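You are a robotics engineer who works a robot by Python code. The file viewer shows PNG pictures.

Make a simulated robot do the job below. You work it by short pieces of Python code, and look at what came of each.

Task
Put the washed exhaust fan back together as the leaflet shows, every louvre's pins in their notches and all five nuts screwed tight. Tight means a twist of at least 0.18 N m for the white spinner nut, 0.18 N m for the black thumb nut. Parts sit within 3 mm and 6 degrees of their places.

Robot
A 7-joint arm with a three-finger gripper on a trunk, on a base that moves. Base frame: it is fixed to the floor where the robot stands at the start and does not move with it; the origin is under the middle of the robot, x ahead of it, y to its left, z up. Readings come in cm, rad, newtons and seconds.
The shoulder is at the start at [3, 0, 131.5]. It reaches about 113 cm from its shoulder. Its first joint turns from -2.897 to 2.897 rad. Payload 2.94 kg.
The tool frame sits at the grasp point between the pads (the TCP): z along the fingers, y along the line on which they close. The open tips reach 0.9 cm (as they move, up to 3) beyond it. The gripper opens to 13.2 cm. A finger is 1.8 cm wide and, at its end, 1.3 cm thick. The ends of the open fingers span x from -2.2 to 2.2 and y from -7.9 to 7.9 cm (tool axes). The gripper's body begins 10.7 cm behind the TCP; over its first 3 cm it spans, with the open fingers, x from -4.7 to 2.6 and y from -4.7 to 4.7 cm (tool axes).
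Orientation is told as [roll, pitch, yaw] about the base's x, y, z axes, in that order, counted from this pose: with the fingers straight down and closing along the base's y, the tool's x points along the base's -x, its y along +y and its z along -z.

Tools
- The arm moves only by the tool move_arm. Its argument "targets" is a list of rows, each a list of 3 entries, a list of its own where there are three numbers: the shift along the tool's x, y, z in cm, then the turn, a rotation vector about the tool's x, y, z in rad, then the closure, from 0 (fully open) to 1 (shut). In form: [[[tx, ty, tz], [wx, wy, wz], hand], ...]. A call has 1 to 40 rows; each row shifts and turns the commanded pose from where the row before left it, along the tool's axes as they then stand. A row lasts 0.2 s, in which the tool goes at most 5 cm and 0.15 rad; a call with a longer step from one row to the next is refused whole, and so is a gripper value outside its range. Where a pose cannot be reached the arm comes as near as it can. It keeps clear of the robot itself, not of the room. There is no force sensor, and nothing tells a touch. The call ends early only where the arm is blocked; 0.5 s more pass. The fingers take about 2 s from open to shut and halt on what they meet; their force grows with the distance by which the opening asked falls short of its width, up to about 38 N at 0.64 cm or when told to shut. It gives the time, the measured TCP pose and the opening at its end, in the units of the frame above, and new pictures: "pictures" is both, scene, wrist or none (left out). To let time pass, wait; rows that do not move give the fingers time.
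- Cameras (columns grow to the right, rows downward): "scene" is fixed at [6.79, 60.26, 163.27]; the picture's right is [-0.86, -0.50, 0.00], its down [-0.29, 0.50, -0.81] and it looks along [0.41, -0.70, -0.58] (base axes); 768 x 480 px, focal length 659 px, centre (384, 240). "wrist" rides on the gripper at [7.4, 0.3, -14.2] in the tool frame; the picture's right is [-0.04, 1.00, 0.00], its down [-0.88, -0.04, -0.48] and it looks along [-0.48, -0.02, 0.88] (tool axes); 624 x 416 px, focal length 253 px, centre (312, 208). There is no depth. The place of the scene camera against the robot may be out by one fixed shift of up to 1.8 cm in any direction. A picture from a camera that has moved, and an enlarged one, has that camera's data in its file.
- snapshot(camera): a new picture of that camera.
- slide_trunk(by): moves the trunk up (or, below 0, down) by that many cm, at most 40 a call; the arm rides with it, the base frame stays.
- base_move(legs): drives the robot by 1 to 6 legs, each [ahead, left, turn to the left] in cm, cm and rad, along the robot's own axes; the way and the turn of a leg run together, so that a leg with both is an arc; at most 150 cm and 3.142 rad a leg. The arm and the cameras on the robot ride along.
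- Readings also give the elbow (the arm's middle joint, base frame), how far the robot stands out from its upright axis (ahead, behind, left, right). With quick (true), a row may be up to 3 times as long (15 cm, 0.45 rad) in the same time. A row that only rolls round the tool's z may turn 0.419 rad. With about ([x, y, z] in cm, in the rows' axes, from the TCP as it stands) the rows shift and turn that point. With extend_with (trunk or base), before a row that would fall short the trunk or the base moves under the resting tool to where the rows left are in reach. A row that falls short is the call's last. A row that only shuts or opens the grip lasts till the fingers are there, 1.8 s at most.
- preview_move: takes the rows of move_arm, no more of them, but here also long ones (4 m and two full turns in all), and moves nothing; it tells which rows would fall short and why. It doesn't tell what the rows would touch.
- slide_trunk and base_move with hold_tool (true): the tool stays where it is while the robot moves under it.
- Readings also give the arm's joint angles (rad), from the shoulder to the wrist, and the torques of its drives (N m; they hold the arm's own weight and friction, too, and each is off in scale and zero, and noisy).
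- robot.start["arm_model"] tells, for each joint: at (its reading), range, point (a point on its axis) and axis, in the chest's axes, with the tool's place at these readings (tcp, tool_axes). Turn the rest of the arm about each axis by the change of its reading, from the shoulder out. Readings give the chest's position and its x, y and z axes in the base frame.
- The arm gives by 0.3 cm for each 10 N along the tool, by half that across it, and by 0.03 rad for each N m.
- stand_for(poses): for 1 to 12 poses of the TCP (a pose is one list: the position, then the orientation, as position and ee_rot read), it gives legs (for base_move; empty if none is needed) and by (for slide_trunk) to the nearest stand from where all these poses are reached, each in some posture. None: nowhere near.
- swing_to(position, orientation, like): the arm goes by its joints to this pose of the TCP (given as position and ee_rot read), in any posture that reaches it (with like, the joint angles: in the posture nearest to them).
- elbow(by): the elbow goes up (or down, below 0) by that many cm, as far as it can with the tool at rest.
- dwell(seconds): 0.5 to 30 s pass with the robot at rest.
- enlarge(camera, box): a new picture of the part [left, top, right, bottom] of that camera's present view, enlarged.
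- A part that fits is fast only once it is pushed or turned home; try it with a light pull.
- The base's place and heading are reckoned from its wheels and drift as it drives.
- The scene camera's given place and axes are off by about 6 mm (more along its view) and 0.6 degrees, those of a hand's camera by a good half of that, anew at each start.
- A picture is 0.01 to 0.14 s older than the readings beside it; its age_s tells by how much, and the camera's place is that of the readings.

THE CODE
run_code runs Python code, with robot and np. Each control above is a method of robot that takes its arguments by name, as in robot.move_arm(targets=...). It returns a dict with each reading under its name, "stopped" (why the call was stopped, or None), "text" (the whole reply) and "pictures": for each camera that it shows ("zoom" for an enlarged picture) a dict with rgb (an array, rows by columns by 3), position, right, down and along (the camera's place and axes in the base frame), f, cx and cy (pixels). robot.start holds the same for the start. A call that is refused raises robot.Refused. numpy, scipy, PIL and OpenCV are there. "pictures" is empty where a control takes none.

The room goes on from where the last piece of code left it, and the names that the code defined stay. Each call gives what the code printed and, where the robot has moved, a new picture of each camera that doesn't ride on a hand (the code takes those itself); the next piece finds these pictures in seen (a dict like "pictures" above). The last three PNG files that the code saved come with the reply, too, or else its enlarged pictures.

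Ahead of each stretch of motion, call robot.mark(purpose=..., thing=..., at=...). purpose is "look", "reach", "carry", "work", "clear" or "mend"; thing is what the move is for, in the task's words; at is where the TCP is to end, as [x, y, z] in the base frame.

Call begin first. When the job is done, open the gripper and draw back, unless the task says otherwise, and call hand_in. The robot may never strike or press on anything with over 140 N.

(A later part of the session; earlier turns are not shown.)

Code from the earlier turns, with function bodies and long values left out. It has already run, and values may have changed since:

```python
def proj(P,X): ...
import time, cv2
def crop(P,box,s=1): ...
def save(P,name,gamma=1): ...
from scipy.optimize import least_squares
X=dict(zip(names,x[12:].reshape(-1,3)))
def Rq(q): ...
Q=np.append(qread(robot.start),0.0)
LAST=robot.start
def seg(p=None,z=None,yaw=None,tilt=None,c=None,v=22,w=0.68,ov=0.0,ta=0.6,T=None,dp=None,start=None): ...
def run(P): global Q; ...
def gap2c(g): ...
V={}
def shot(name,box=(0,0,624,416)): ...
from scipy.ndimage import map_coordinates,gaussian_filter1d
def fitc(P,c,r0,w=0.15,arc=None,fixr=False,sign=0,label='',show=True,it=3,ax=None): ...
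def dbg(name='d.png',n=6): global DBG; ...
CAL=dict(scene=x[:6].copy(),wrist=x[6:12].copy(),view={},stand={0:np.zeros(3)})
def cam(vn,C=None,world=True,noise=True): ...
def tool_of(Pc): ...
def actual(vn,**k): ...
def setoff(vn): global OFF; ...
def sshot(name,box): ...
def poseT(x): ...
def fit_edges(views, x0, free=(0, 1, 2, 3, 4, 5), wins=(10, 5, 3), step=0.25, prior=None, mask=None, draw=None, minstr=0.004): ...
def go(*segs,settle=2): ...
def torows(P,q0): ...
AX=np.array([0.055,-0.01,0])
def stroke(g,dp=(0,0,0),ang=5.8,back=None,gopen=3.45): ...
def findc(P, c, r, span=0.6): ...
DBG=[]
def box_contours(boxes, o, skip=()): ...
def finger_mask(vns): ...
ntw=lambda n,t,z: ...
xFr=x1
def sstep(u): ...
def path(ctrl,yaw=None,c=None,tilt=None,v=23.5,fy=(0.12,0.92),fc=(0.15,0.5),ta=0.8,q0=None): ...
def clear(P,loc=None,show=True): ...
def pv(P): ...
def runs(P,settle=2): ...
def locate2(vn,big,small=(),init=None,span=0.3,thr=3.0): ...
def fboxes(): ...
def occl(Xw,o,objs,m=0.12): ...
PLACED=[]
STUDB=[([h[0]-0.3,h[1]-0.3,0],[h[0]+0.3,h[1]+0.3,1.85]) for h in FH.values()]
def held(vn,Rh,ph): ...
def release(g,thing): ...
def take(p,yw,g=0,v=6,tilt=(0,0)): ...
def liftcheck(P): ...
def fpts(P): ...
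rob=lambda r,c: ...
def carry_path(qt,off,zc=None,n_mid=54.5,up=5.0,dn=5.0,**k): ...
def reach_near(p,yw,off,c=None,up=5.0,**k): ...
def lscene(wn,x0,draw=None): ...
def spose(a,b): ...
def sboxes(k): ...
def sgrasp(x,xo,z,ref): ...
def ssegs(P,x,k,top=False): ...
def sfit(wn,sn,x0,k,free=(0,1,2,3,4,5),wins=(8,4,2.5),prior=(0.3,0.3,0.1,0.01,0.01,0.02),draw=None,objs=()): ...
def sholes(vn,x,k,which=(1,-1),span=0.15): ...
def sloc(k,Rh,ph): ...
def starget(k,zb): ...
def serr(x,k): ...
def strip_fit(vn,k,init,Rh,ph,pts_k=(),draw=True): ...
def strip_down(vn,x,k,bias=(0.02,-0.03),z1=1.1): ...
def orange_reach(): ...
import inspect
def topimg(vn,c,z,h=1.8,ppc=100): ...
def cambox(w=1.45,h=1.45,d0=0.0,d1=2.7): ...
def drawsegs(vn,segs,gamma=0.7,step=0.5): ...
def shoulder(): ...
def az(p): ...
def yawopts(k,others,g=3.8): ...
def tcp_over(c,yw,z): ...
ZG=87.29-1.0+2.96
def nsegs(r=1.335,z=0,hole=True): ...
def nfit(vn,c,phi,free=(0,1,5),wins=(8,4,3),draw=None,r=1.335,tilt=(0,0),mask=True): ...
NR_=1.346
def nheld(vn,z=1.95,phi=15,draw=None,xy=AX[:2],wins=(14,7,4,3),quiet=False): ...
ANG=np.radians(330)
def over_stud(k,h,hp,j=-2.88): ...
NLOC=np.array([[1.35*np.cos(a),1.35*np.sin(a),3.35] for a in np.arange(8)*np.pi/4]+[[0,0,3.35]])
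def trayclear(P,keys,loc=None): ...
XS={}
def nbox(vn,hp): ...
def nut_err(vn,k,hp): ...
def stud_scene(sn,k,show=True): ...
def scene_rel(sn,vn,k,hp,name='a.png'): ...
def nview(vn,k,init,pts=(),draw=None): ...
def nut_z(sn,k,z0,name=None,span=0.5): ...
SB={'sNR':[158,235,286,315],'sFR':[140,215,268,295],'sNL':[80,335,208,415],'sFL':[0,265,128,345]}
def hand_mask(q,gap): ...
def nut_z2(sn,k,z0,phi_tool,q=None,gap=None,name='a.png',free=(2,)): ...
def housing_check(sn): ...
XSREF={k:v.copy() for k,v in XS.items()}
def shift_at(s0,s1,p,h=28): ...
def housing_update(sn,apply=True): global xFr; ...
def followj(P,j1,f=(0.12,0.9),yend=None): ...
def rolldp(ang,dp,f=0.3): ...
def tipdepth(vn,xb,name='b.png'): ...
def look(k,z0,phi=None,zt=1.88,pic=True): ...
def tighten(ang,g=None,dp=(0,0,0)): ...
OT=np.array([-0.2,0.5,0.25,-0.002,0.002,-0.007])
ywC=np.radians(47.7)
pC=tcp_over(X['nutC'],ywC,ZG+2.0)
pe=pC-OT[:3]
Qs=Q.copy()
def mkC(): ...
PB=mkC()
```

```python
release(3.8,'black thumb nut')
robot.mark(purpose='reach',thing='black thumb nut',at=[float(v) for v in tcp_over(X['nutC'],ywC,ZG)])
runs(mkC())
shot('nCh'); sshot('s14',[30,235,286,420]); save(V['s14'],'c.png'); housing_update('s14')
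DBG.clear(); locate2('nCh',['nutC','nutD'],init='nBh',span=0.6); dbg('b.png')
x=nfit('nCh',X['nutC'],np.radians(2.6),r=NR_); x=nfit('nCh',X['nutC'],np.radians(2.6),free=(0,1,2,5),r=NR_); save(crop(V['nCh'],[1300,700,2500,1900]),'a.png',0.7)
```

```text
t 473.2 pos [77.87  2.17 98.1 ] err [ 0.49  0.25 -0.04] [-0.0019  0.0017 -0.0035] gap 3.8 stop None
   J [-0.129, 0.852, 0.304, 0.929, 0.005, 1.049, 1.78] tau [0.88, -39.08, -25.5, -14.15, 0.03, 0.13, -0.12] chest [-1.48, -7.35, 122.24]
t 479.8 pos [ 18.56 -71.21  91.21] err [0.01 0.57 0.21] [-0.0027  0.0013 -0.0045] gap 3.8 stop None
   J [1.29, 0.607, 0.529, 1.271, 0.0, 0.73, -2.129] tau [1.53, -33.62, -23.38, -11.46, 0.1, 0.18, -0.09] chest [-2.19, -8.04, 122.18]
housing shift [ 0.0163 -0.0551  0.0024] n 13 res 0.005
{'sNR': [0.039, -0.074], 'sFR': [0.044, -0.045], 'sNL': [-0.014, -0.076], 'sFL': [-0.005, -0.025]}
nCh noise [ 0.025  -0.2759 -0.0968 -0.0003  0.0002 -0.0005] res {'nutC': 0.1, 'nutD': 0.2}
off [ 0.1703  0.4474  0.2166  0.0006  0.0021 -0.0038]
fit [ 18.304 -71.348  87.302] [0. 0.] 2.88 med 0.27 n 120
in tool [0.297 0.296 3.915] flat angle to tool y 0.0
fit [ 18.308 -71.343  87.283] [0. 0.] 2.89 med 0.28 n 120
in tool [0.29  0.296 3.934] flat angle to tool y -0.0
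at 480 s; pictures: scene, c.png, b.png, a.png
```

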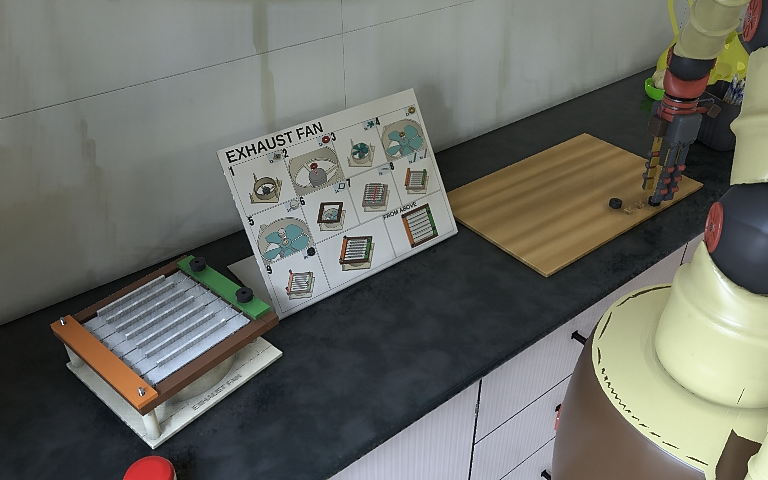

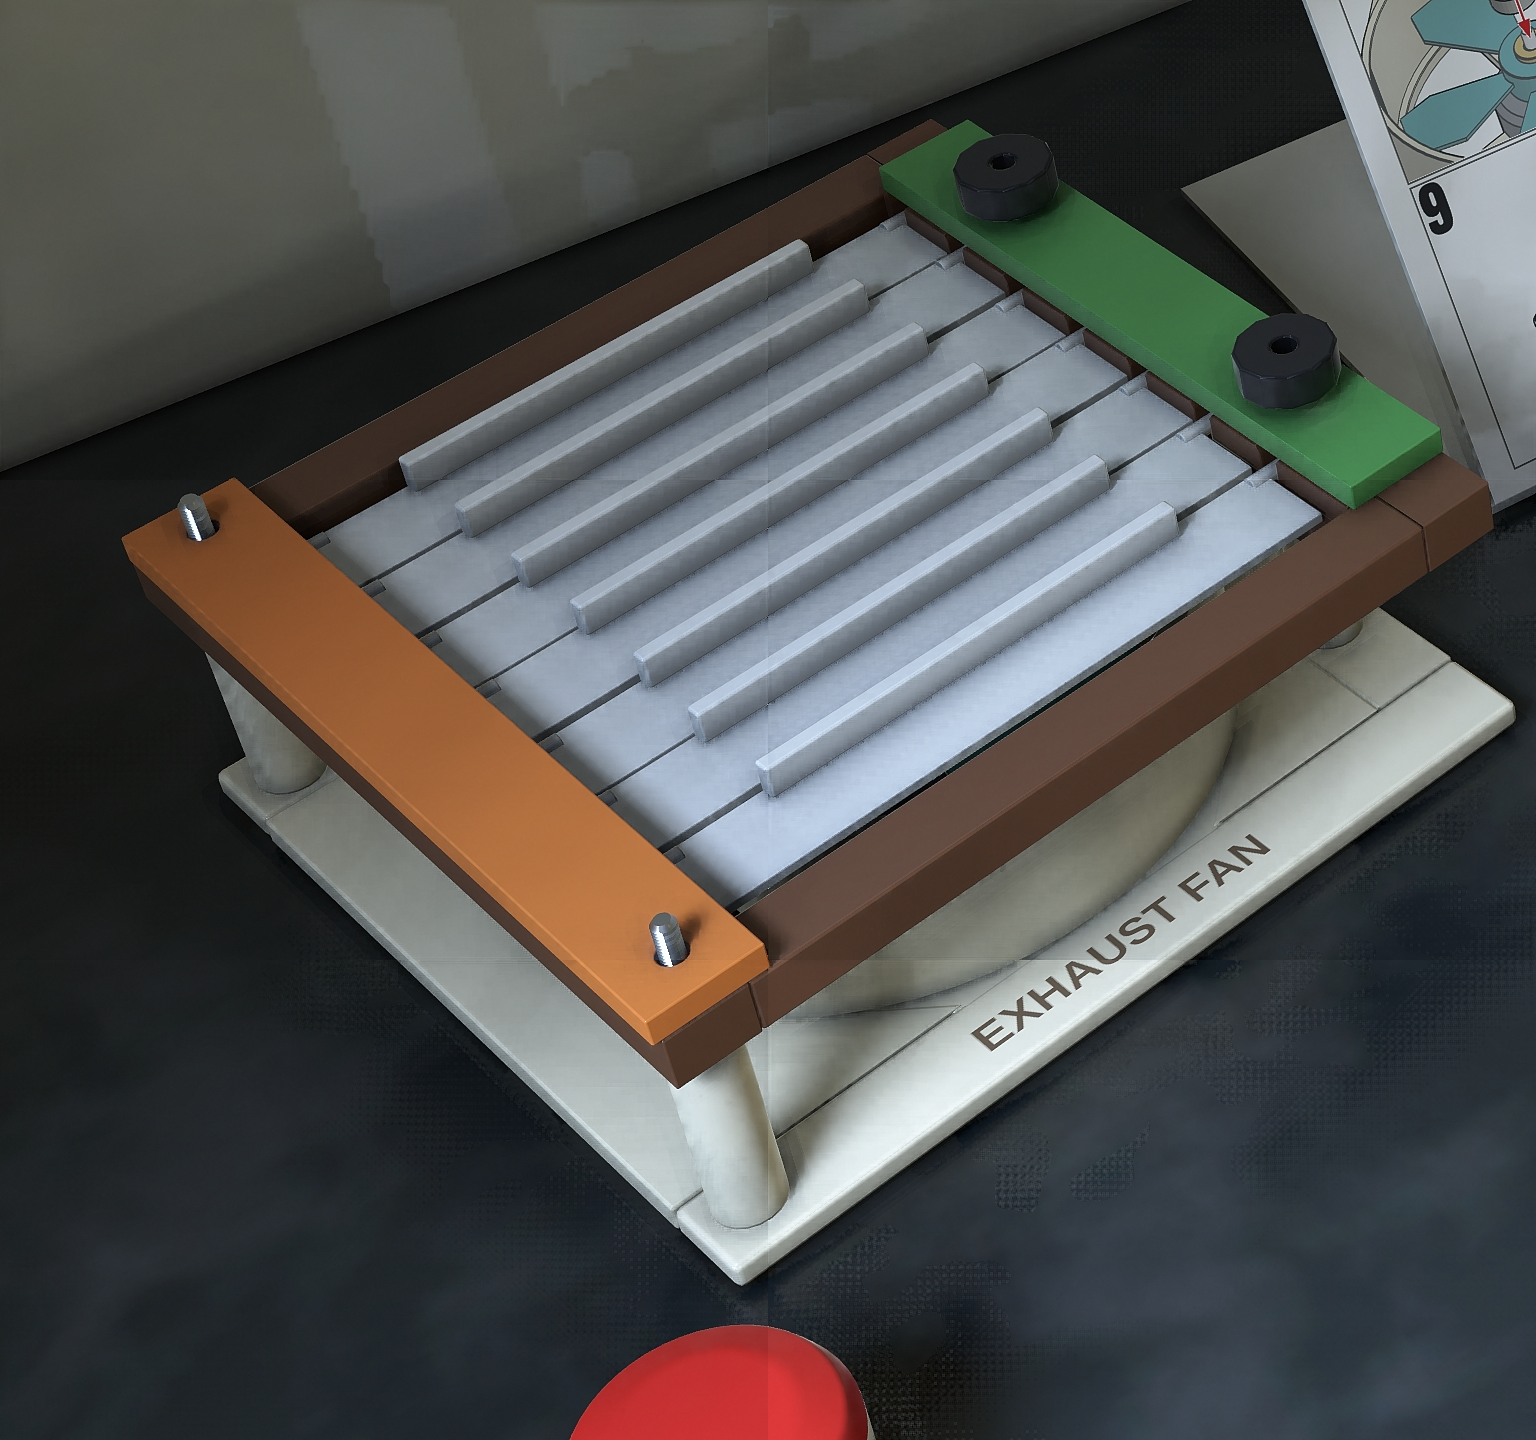

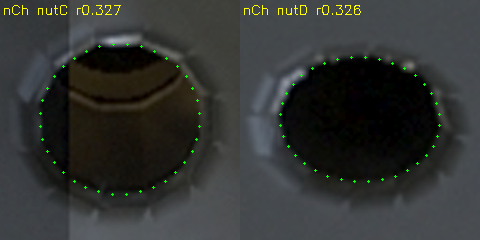

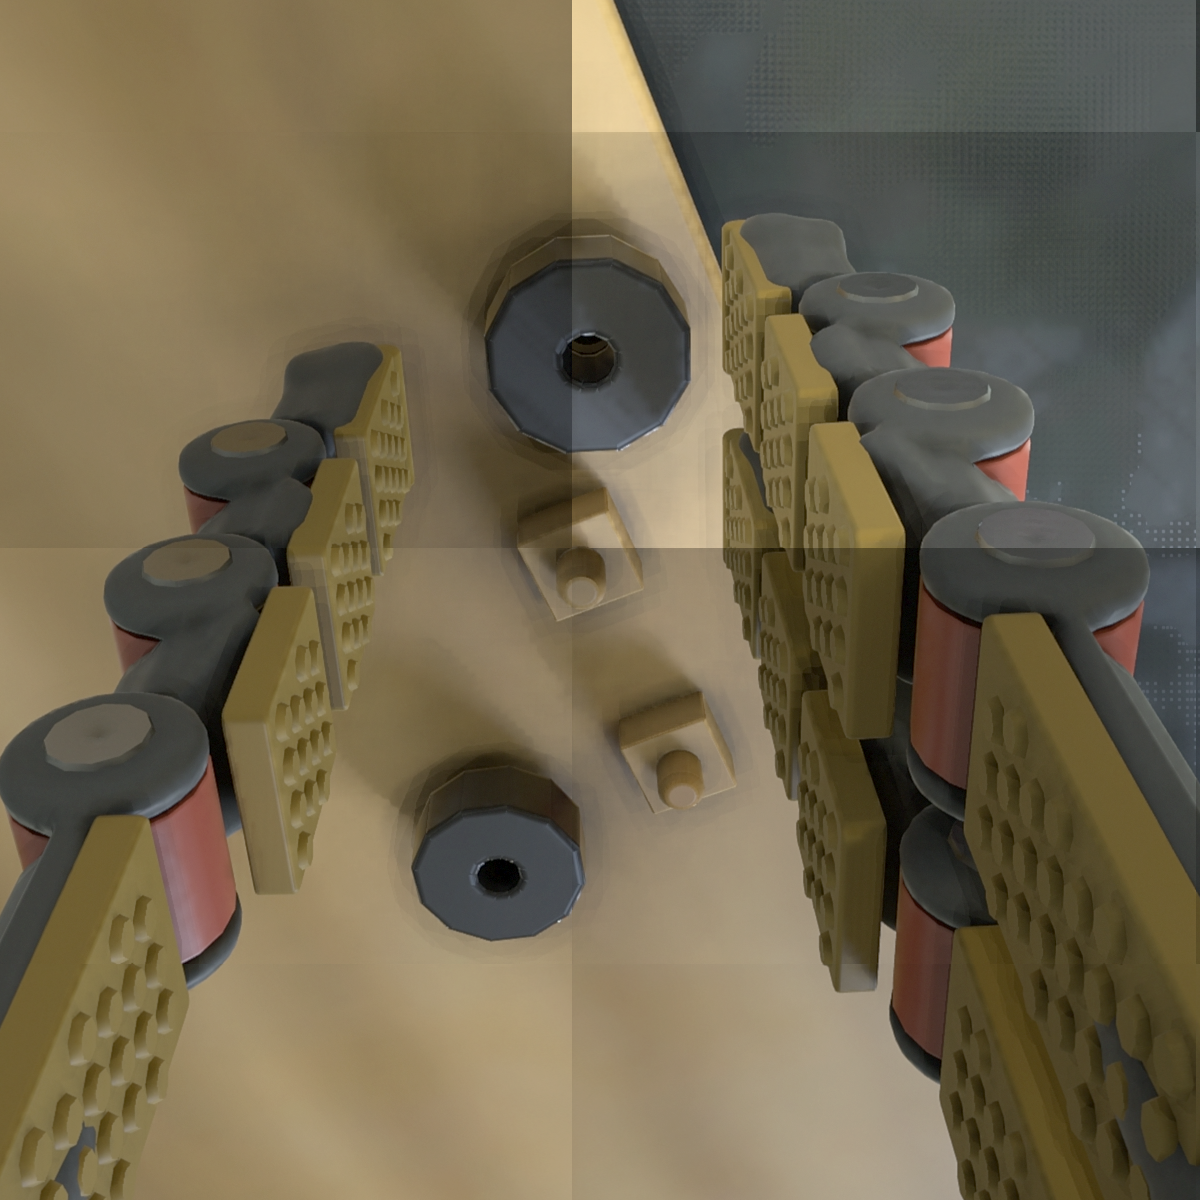

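```python
setoff('nCh'); ywC=np.radians(47.9)
take(tcp_over(X['nutC']+[-0.01,-0.01,0],ywC,ZG+0.03),ywC,g=2.2)
shot('nCg',(208,104,416,277)); CAL['view']['nCg']=CAL['view']['nCh'].copy(); print(actual('nCg'))
xa,xb=nheld('nCg',z=actual('nCg')[2]-87.3,draw='a.png'); HP=(xa[:3]+xb[:3])/2
OH=np.array([0.3,0.08,-0.1,-0.004,0.002,-0.007])
qt=over_stud('sNL',0.85,HP); pe=qt[:3]-OH[:3]; q=Q[:3]
C=[q+[0,0,3],q+[0,0,6.5],ntw(44,-42,97.5),ntw(48,-15,100),ntw(50,20,101.8),pe+ntw(0,-7,2.4),pe+[0,0,2.0],pe]
PC=followj(path(C,yaw=qt[5]-OH[5],tilt=-OH[3:5]),-2.88); clear(PC,NLOC); liftcheck(PC); print((az(PC[:,:2])-PC[:,5]).round(2)); pv(PC); trayclear(PC,['nutD','red','brass','nNR'],NLOC)
print(max(np.linalg.norm(r[0]) for r in torows(PC,Q)),max(np.linalg.norm(r[1]) for r in torows(PC,Q)))
```

```text
OFF [ 0.1703  0.4474  0.2166  0.0006  0.0021 -0.0038]
corr [-0.38  0.04 -1.94] 0.0003
t 482.3 pos [ 18.3  -71.02  89.36] err [0.13 0.72 0.3 ] [-0.0029  0.0013 -0.0058] gap 2.51 stop None
   J [1.295, 0.628, 0.543, 1.265, 0.002, 0.696, -2.136] tau [1.17, -33.94, -22.75, -10.7, 0.08, 0.04, -0.04] chest [-2.19, -8.05, 122.18]
[ 18.07738781 -71.26572924  89.20657223  -0.00183017  -0.00056726   0.83487693]
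fixed z:  [0.061 0.025 1.907] 14.9 med 0.45
fit [0.055 0.027 1.924] [0. 0.] 14.73 med 0.32 n 96
29 rows; leaflet 14.58 studs {'sFL': 18.18, 'sNL': 1.19, 'sFR': 18.34, 'sNR': 7.35}
[[42.7, -60.5, 89.3, 48.1], [42.7, -59.6, 93.5, 48.6], [43.4, -51.4, 96.4, 54.2], [44.2, -42.4, 97.4, 64.9], [45.3, -33.4, 98.3, 78.0], [46.5, -24.3, 99.1, 92.7], [47.5, -15.3, 99.8, 108.5], [48.3, -6.2, 100.4, 124.6], [49.0, 2.9, 100.9, 140.3], [49.6, 12.0, 101.3, 154.9], [50.1, 21.2, 101.7, 168.1], [50.6, 30.3, 102.0, 179.7], [51.1, 39.4, 102.1, 188.6], [51.3, 46.6, 101.2, 192.8], [51.3, 47.4, 99.9, 193.2]]
at + 1.5 lateral 0.02 yaw 0.0
at + 3 lateral 0.43 yaw 0.004
[-2.15 -2.15 -2.15 -2.15 -2.16 -2.18 -2.22 -2.26 -2.3  -2.33 -2.37 -2.41 -2.45 -2.49 -2.53 -2.57 -2.6  -2.64 -2.68 -2.72 -2.76 -2.8  -2.84 -2.87 -2.89 -2.89
 -2.89 -2.89 -2.89]
every row is in reach
nutD 4.96; red 3.92; brass 0.23; nNR 5.87; 
4.57265975683737 0.14081619829053757
at 482 s; pictures: scene, a.png
```

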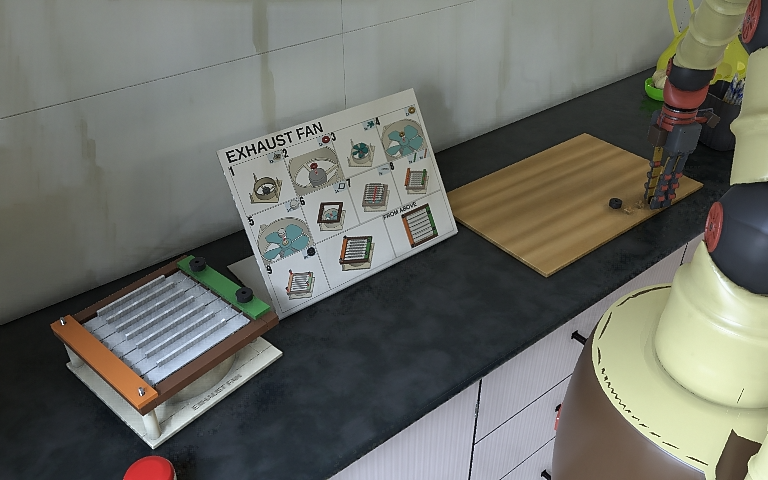

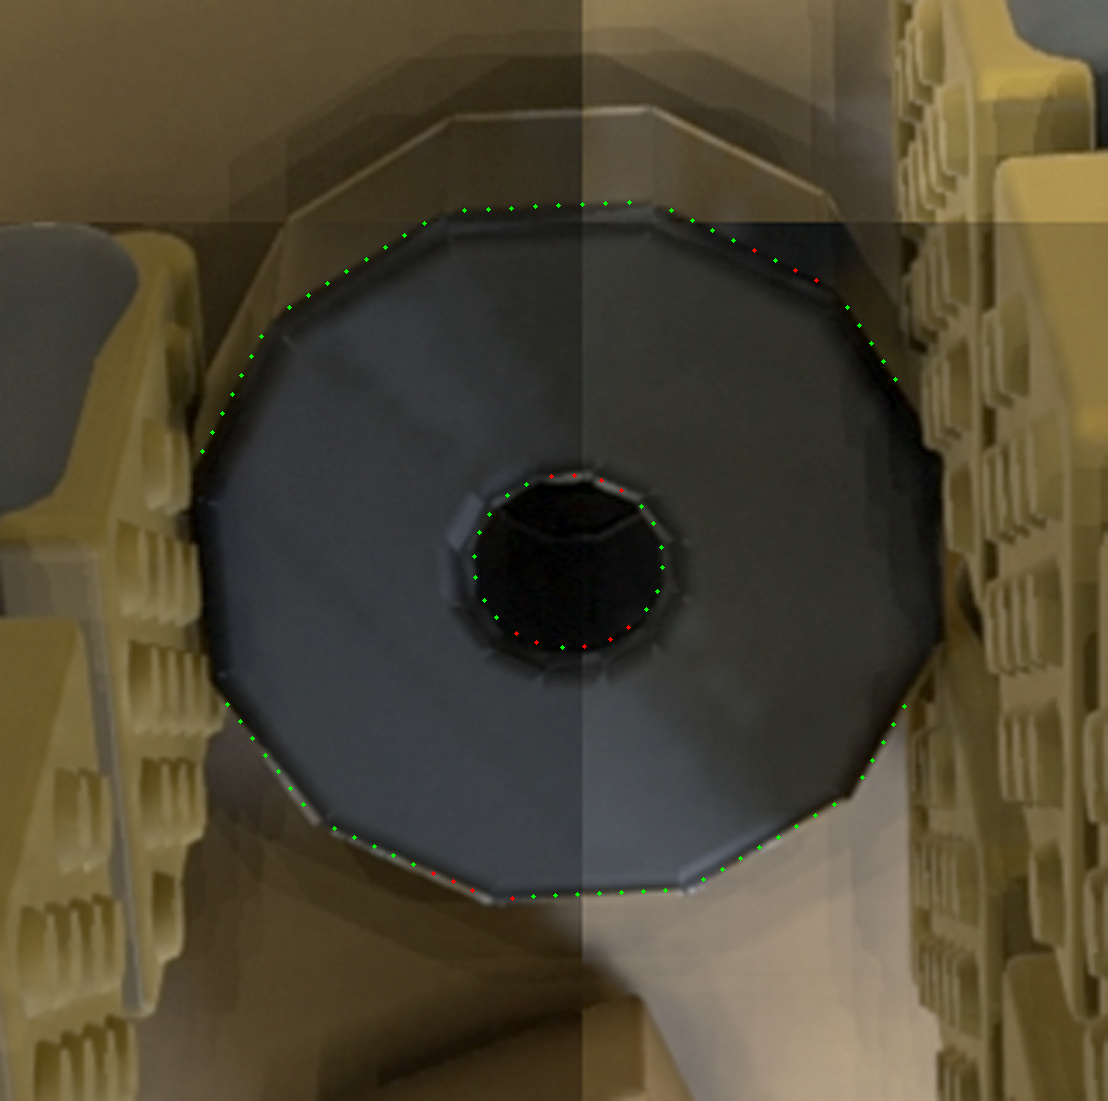

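```python
robot.mark(purpose='carry',thing='black thumb nut',at=[float(v) for v in qt[:3]-[0,0,1.4]])
runs(PC); shot('nCp'); sshot('s_nCp',SB['sNL'])
xa,xb=nheld('nCp',z=1.915); HP=(xa[:3]+xb[:3])/2
nview('nCp','sNL','nBp',[],draw='b.png'); nut_err('nCp','sNL',HP); scene_rel('s_nCp','nCp','sNL',HP); nut_z('s_nCp','sNL',97.8)
save(cv2.resize(V['nCp']['rgb'],None,fx=0.4,fy=0.4,interpolation=cv2.INTER_AREA),'c.png',0.7)
```

```text
t 489.5 pos [65.37 26.18 99.73] err [ 0.53  0.32 -0.14] [-0.0032  0.0032 -0.0094] gap 2.51 stop None
   J [-0.485, 0.682, 0.389, 1.094, 0.003, 0.972, -2.887] tau [0.52, -37.07, -25.05, -13.75, -0.15, 0.05, -0.06] chest [-1.84, -7.19, 122.28]
fixed z:  [0.056 0.032 1.915] 14.4 med 0.28
fit [0.037 0.032 1.958] [0. 0.] 14.51 med 0.25 n 96
nCp view [ 0.0765 -0.0035 -0.0282  0.0001 -0.0001  0.0003] med 0.2 n 44 off [ 0.3016  0.3416 -0.1683 -0.0061  0.0048 -0.0059]
nCp boss-stud [-0.017  0.246  0.761] axis-stud [-0.018  0.289] tilt [-0.0021  0.0028]
nut hole seen - predicted [-0.057 -0.08   0.   ]
s_nCp nut top z 97.62 97.642 side 0.118 score 0.32
at 489 s; pictures: scene, b.png, a.png, c.png
```

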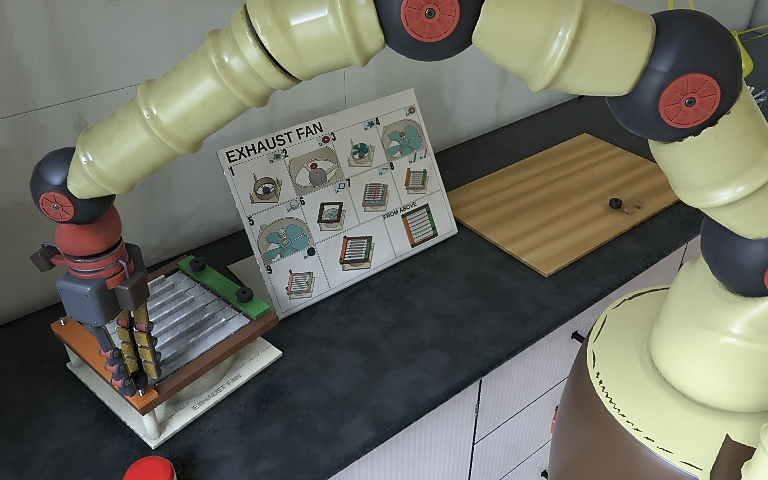

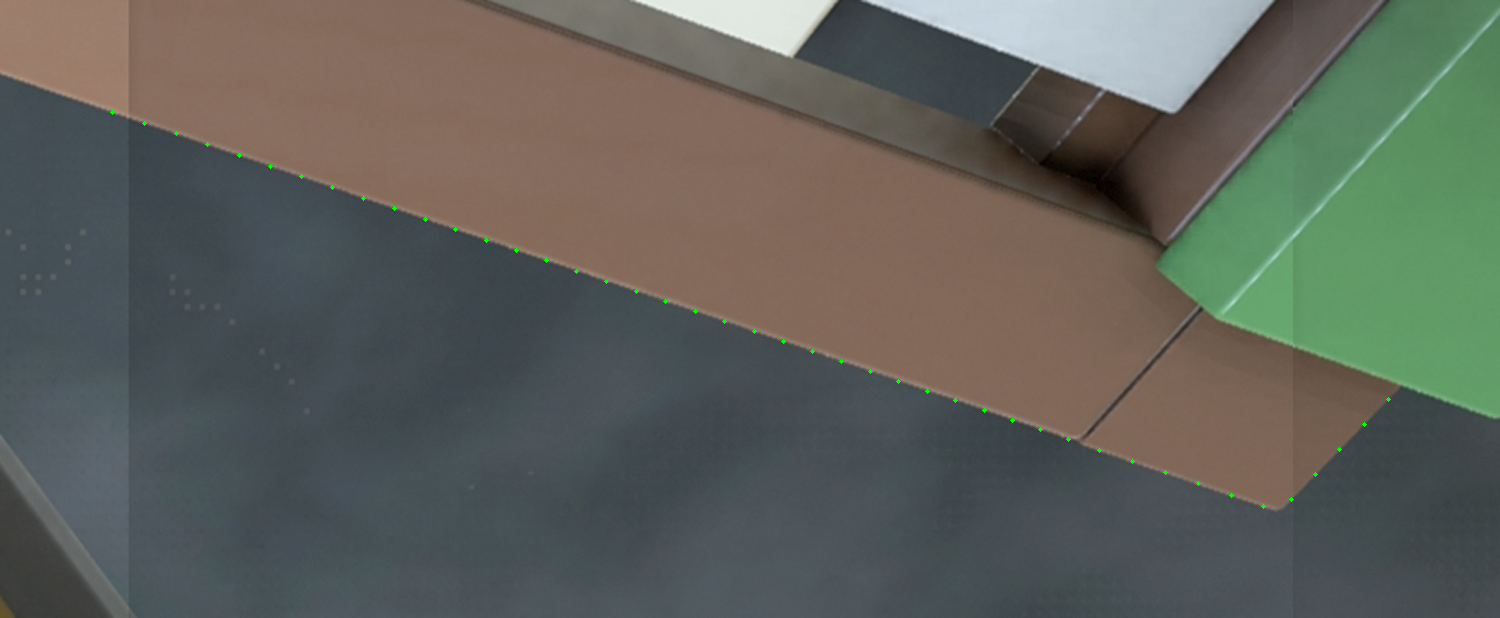

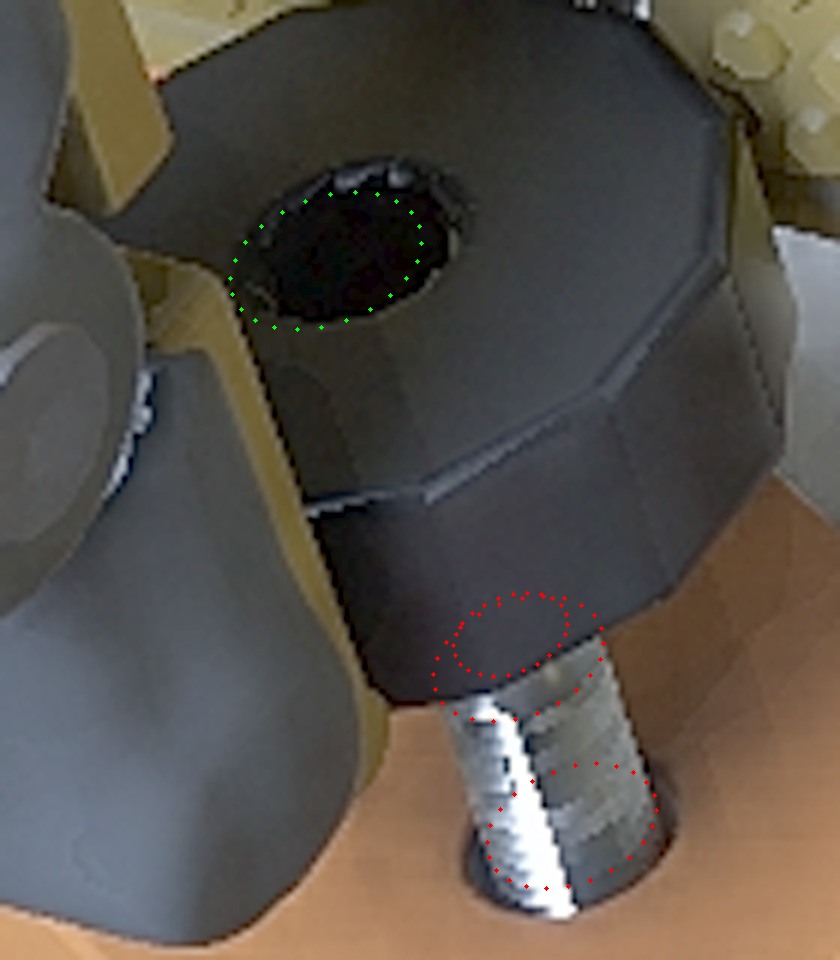

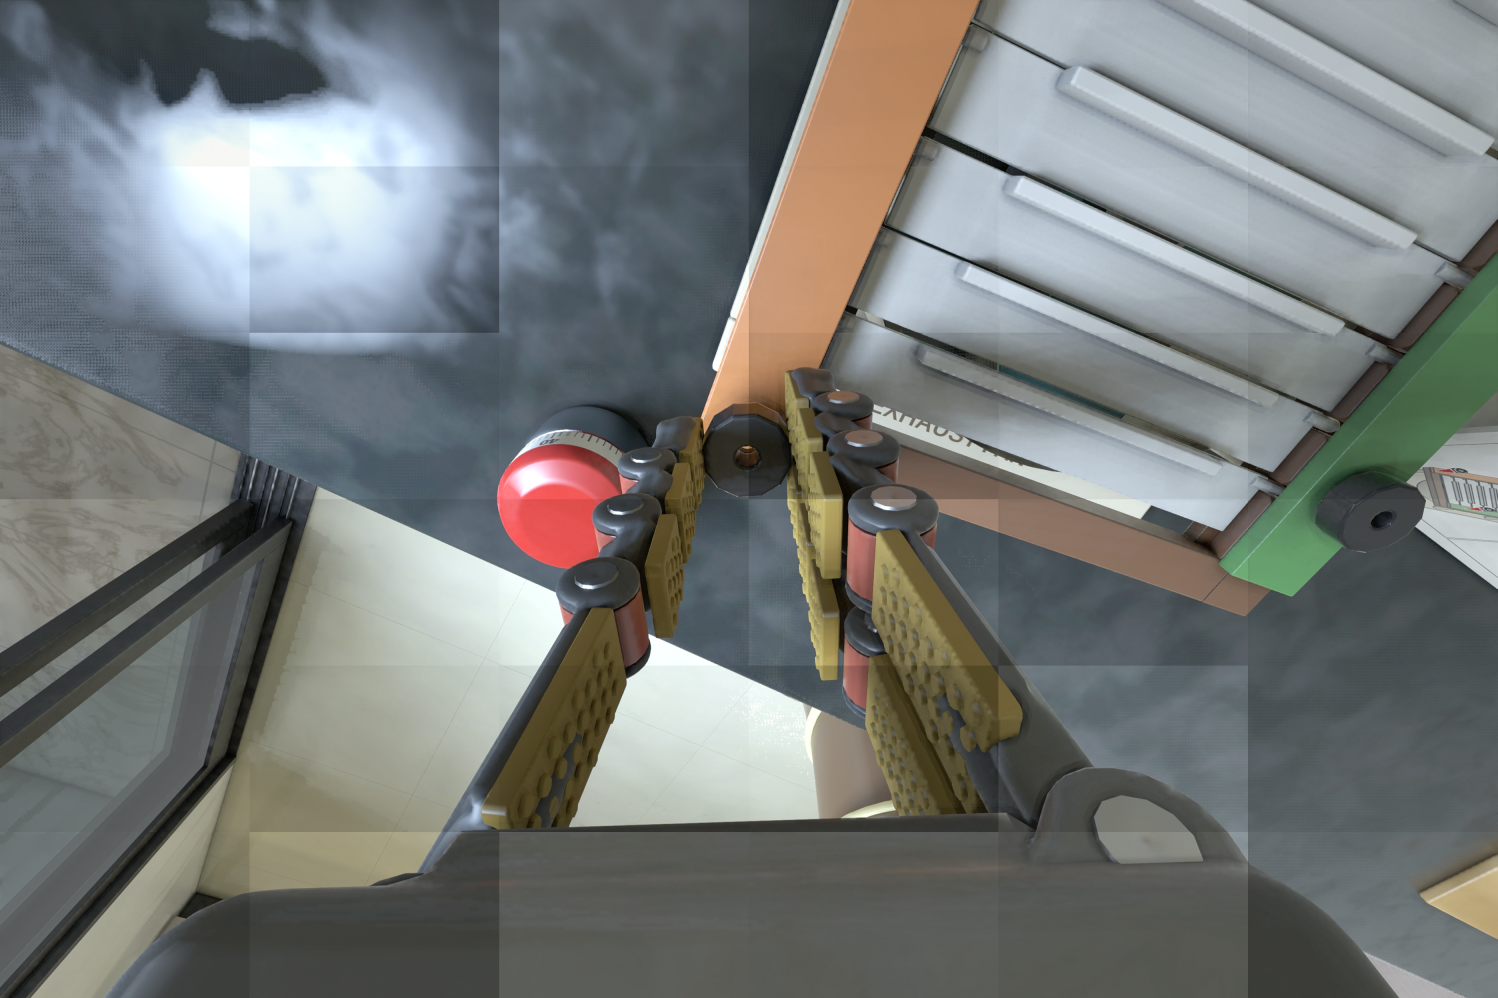

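```python
housing_update('s12'); XS2={}
for k in 'GO':
    fm=finger_mask(['nBp']); ob=[(xFr,STUDB),(held('nBp',np.diag([1,-1,-1.]),HP),[([-1.45,-1.45,-1.45],[1.45,1.45,0])]),(np.r_[X['sNR'][:2],96.02,0,0,0],[([-1.45,-1.45,-1.45],[1.45,1.45,0])])]
    def m(vi,Xw,uv):
        if vi==0: return fm(0,Xw,uv)&occl(Xw,cam('nBp')['position'],ob,0.03)
        return occl(Xw,cam('s12')['position'],[ob[0],ob[2]],0.03)
    XS2[k]=fit_edges([(cam(v),ssegs(cam(v),XS[k],k)) for v in('nBp','s12')],XS[k],free=(0,1,2,5),wins=(8,4,2.5),mask=m); print(k,(XS2[k]-XS[k]).round(3))
    XSREF[k]=XSREF[k]+(XS2[k]-XS[k])
housing_update('s14')
def jloc(vn,sn,k,hp,init,draw='b.png',nuts=(),usescene=True):
    CAL['view'][vn]=CAL['view'][init].copy(); e0=CAL['view'][vn].copy(); e0[3:]=0; fm=finger_mask([vn]); NB_=[([-1.45,-1.45,-1.45],[1.45,1.45,0])]
    cs=None
    for w in(20,10,5,3):
        P=cam(vn); o=P['position']; ob=[(xFr,STUDB),(held(vn,np.diag([1,-1,-1.]),hp),NB_)]+[(np.r_[X[n][:2],96.0,0,0,0],NB_) for n in nuts]
        pts=[];tg=[]
        for x,S,oc in[(XS['O'],ssegs(P,XS['O'],'O'),[]),(XS['G'],ssegs(P,XS['G'],'G'),[]),(xFr,box_contours(fboxes()[:4],poseT(xFr)[0].T@(o-xFr[:3])),list(PLACED))]:
            R,t=poseT(x)
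            for a,b in S:
                a=R@np.array(a,float)+t; b=R@np.array(b,float)+t; L=np.linalg.norm(b-a)
                if L<1.5: continue
                p=a+((np.arange(int(L/0.3))+.5)/int(L/0.3)*0.94+0.03)[:,None]*(b-a); ok=occl(p,o,ob+oc,0.04)&((p-o)@P['along']>3)
                pts+=list(p[ok]); tg+=[(b-a)/L]*int(ok.sum())
        pts=np.array(pts);tg=np.array(tg); uv=proj(P,pts); H,W=P['rgb'].shape[:2]
        ok=fm(0,pts,uv)&(uv[:,0]>30)&(uv[:,0]<W-30)&(uv[:,1]>30)&(uv[:,1]<H-30); pts,tg,uv=pts[ok],tg[ok],uv[ok]
        tt=proj(P,pts+0.01*tg)-uv; tt/=np.linalg.norm(tt,axis=1)[:,None]; nn=tt[:,::-1]*[1,-1]; s_=np.arange(-w-2,w+2.01,0.25); I=0
        for of in(-3,-1.5,0,1.5,3):
            g=uv[:,None]+s_[None,:,None]*nn[:,None]+of*tt[:,None]-0.5; I=I+cv2.remap(P['rgb'],g[...,0].astype(np.float32),g[...,1].astype(np.float32),cv2.INTER_LINEAR).astype(float)/5
        G=np.linalg.norm(gaussian_filter1d(np.log(I+25),3.5,axis=1,order=1,mode='nearest'),axis=2)[:,8:-8]; s2=s_[8:-8]; i=(G*np.exp(-0.3*(s2/w)**2)).argmax(1); ok=G.max(1)>0.006
        pts,qq,nn=pts[ok],(uv+s2[i][:,None]*nn)[ok],nn[ok]
        if usescene and cs is None:
            Ps=cam(sn); pt,Rt=tool_of(P); top=pt+Rt@hp; c=findc(Ps,top,0.33,0.35); c,r_,e=fitc(Ps,c,0.35,0.1,fixr=True,show=False); cs=proj(Ps,c)
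        def f(e):
            CAL['view'][vn]=e; P=cam(vn); r=[((proj(P,pts)-qq)*nn).sum(1)*0.5,(e-e0)/np.array([.3,.3,.3,.001,.001,.001])]
            if usescene: pt,Rt=tool_of(P); r.append((proj(cam(sn),pt+Rt@hp)-cs)/1.2)
            return np.concatenate(r)
        s=least_squares(f,CAL['view'][vn].copy(),loss='soft_l1',f_scale=max(0.6,w/8),x_scale=[1,1,1,.05,.05,.05]); rr=f(s.x)
    print(vn,'view',s.x.round(4),'med px',(2*np.median(np.abs(rr[:len(pts)]))).round(2),'n',len(pts),'scene px',(rr[-2:]*1.2).round(1))
    if draw:
        P=cam(vn); im=(255*(P['rgb']/255.)**0.7).astype(np.uint8)
        for u,e_ in zip(proj(P,pts),2*np.abs(rr[:len(pts)])): cv2.circle(im,(int(u[0]),int(u[1])),4,(0,255,0) if e_<1.5 else (255,0,0),-1)
        save(cv2.resize(im,None,fx=0.4,fy=0.4,interpolation=cv2.INTER_AREA),draw)
    return nut_err(vn,k,hp)
jloc('nCp','s_nCp','sNL',HP,'nBp',nuts=['sNR','sFR'],usescene=False); d=jloc('nCp','s_nCp','sNL',HP,'nBp',nuts=['sNR','sFR']); scene_rel('s_nCp','nCp','sNL',HP)
```

```text
housing shift [-0.0461 -0.0306 -0.002 ] n 15 res 0.004
{'sNR': [-0.064, -0.015], 'sFR': [-0.069, -0.038], 'sNL': [-0.021, -0.014], 'sFL': [-0.029, -0.055]}
fit [71.685  3.15  94.566] [0. 0.] 169.19 med 0.28 n 252
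G [-0.069  0.046  0.036  0.     0.     0.001]
fit [75.457 24.088 94.573] [0. 0.] 169.23 med 0.73 n 345
O [-0.063  0.047  0.043  0.     0.    -0.   ]
housing shift [ 0.0163 -0.0551  0.0024] n 13 res 0.005
{'sNR': [0.039, -0.074], 'sFR': [0.044, -0.045], 'sNL': [-0.014, -0.076], 'sFL': [-0.005, -0.025]}
Traceback (most recent call last):
  File "code216", line 43, in <module>
    jloc('nCp','s_nCp','sNL',HP,'nBp',nuts=['sNR','sFR'],usescene=False); d=jloc('nCp','s_nCp','sNL',HP,'nBp',nuts=['sNR','sFR']); scene_rel('s_nCp','nCp','sNL',HP)
    ~~~~^^^^^^^^^^^^^^^^^^^^^^^^^^^^^^^^^^^^^^^^^^^^^^^^^^^^^^^^^^^^^^^^
  File "code216", line 23, in jloc
    pts=np.array(pts);tg=np.array(tg); uv=proj(P,pts); H,W=P['rgb'].shape[:2]
                                          ~~~~^^^^^^^
  File "code4", line 12, in proj
    X=np.array(X,float)-np.array(P['position']); z=X@np.array(P['along'])
      ~~~~~~~~~~~~~~~~~^~~~~~~~~~~~~~~~~~~~~~~~
ValueError: operands could not be broadcast together with shapes (0,) (3,)
at 489 s; pictures: none, as the robot has not moved
```

```python
S=ssegs(cam('nCp'),XS['O'],'O'); print(len(S),np.linalg.norm(np.array(S[0][0])-S[0][1]))
src=inspect.getsource(jloc).replace("if L<1.5: continue","n_=max(1,int(L/0.3))").replace("((np.arange(int(L/0.3))+.5)/int(L/0.3)*0.94+0.03)","((np.arange(n_)+.5)/n_*0.94+0.03)")
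JSRC=src; exec(src)
jloc('nCp','s_nCp','sNL',HP,'nBp',nuts=['sNR','sFR'],usescene=False); d=jloc('nCp','s_nCp','sNL',HP,'nBp',nuts=['sNR','sFR']); scene_rel('s_nCp','nCp','sNL',HP)
```

```text
90 0.6051282051282048
nCp view [ 0.0758 -0.127  -0.0623  0.0005 -0.0001 -0.001 ] med px 0.73 n 220 scene px [-0.1 -1.2]
nCp boss-stud [-0.02   0.14   0.726] axis-stud [-0.021  0.183] tilt [-0.0017  0.0028]
nCp view [ 0.0759 -0.1247 -0.0653  0.0004 -0.0001 -0.001 ] med px 0.72 n 220 scene px [ 0.3 -0.3]
nCp boss-stud [-0.02   0.14   0.724] axis-stud [-0.022  0.183] tilt [-0.0018  0.0028]
nut hole seen - predicted [-0.021  0.007  0.   ]
at 489 s; pictures: b.png, a.png
```

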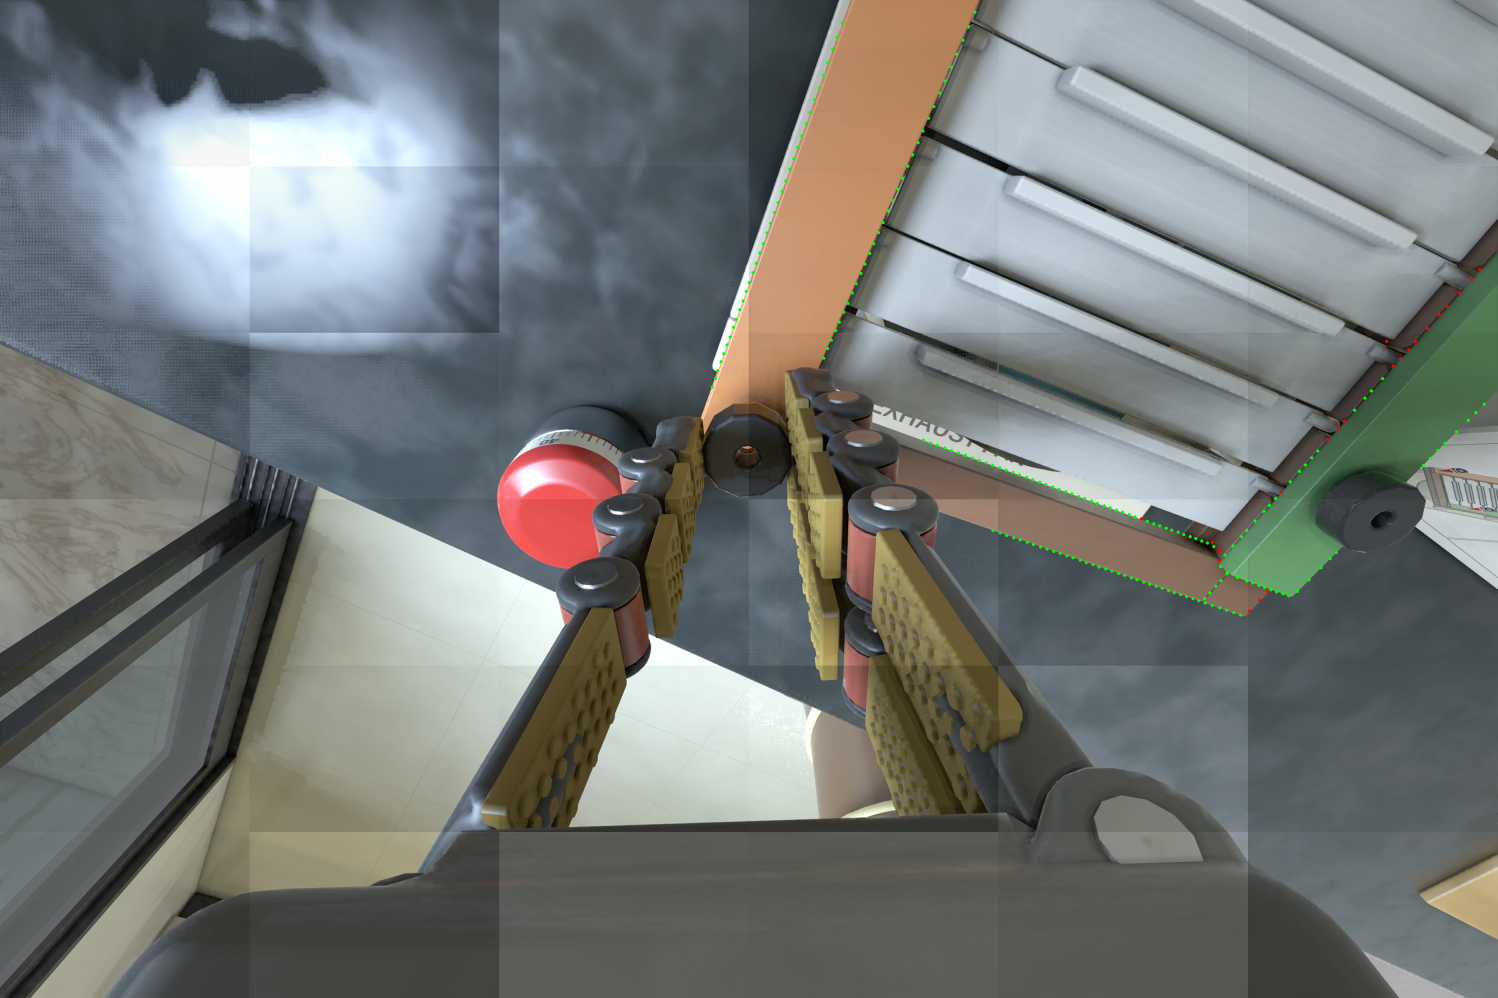

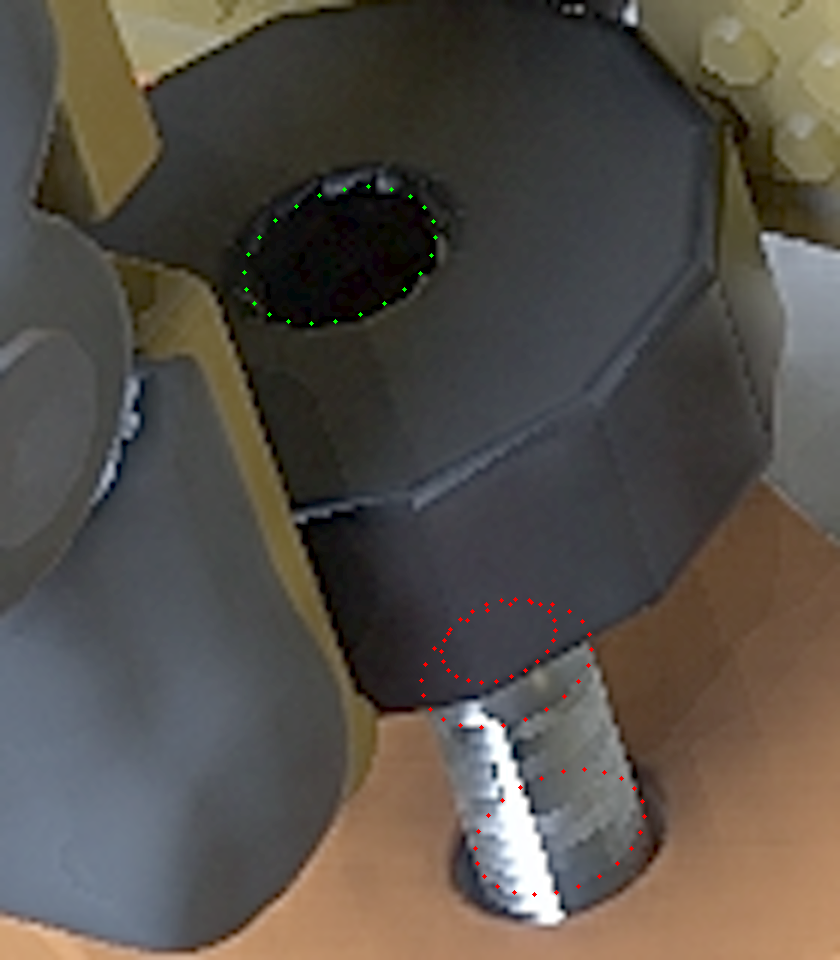

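```python
setoff('nCp')
go(seg(dp=[-0.01,-0.18,0],v=1.0),seg(dp=[0,0,-1.46],v=1.8,start=0.15),settle=1)
z,xb=look('sNL',96.42,phi=15); nut_z('sx','sNL',96.42)
```

```text
OFF [ 0.2984  0.2343 -0.2053 -0.0058  0.0048 -0.0072]
t 491.3 pos [65.42 26.04 98.34] err [ 0.59  0.36 -0.07] [-0.0017  0.0056 -0.0094] gap 2.51 stop None
   J [-0.482, 0.695, 0.396, 1.091, 0.005, 0.953, -2.89] tau [2.39, -33.78, -21.96, -11.41, -0.45, 0.5, -0.04] chest [-1.87, -7.15, 122.28]
housing shift [-0.0005 -0.063   0.0039] n 9 res 0.006
{'sNR': [0.036, -0.094], 'sFR': [0.044, -0.048], 'sNL': [-0.049, -0.096], 'sFL': [-0.034, -0.016]}
fixed z:  [0.069 0.032 1.88 ] 13.8 med 0.6
fit [0.024 0.029 1.982] [0. 0.] 14.67 med 0.15 n 96
nut - axis (world) [-0.021 -0.045] tool z 1.982 lag -0.0006
tip depth 0.79 -> top 96.35 score 0.33
fit [65.168 25.909 96.472] [0. 0.] -1.43 med 0.52 n 35
sx nut top z 96.48 96.446 side 0.027 score 0.39
at 491 s; pictures: scene, b.png, a.png
```

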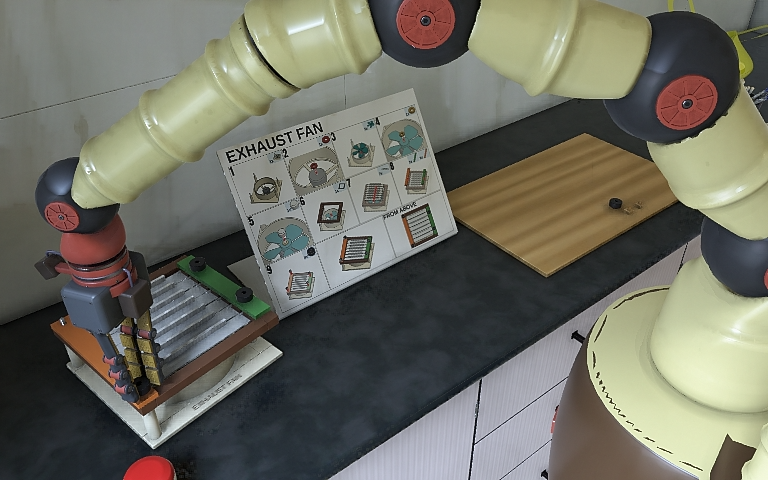

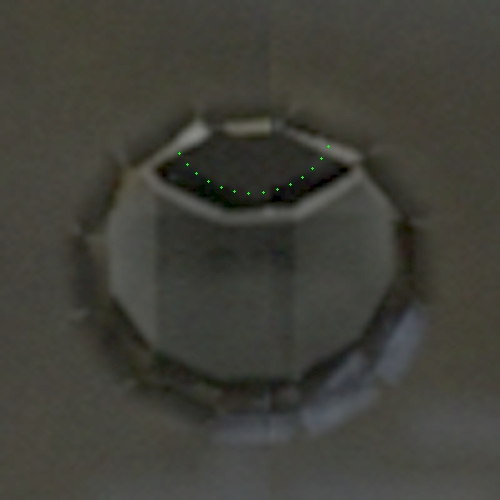

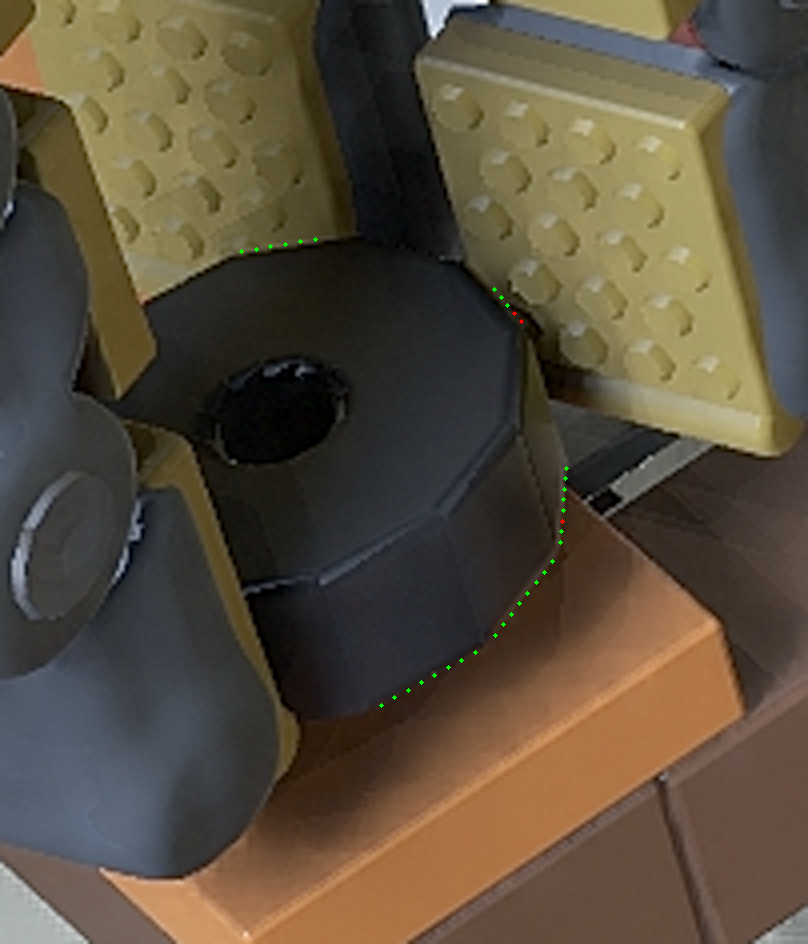

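```python
def ease(gain=0.018):
    t=LAST['joint torques']; a=float(az(Q[:2])); Fr=(t[5]-0.15)/0.23; Fl=-(t[4]+0.03)/(0.23*np.sin(LAST['joint angles'][5]))
    d=gain*(Fr*np.array([np.cos(a),np.sin(a)])+Fl*np.array([-np.sin(a),np.cos(a)])); print('side load',round(Fr,1),round(Fl,1),'ease',d.round(3)); return np.r_[d,0]
robot.mark(purpose='work',thing='black thumb nut',at=[float(v) for v in np.r_[X['sNL'][:2],97.9]])
run(rolldp(ANG,ease()+[0,0,-0.03],0.15)); z,xb=look('sNL',96.37,phi=14); ease()
```

```text
side load 1.5 2.2 ease [0.006 0.048]
t 494.9 pos [65.4  26.03 98.29] err [ 0.56  0.3  -0.09] [-0.0068  0.0035 -0.007 ] gap 2.51 stop None
   J [-0.485, 0.695, 0.398, 1.093, 0.0, 0.949, 2.871] tau [2.89, -34.27, -22.73, -11.74, -0.57, 0.46, -0.09] chest [-1.87, -7.15, 122.28]
housing shift [-0.0007 -0.0641  0.0038] n 10 res 0.005
{'sNR': [0.035, -0.094], 'sFR': [0.043, -0.049], 'sNL': [-0.048, -0.097], 'sFL': [-0.034, -0.017]}
fixed z:  [0.056 0.031 1.88 ] 14.2 med 0.41
fit [0.019 0.031 1.96 ] [0. 0.] 14.2 med 0.34 n 95
nut - axis (world) [ 0.002 -0.055] tool z 1.96 lag 0.001
tip depth 0.75 -> top 96.31 score 0.56
fit [65.168 25.909 96.36 ] [0. 0.] 29.04 med 0.49 n 27
side load 1.3 2.9 ease [-0.003  0.057]
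at 495 s; pictures: scene, b.png, a.png
```

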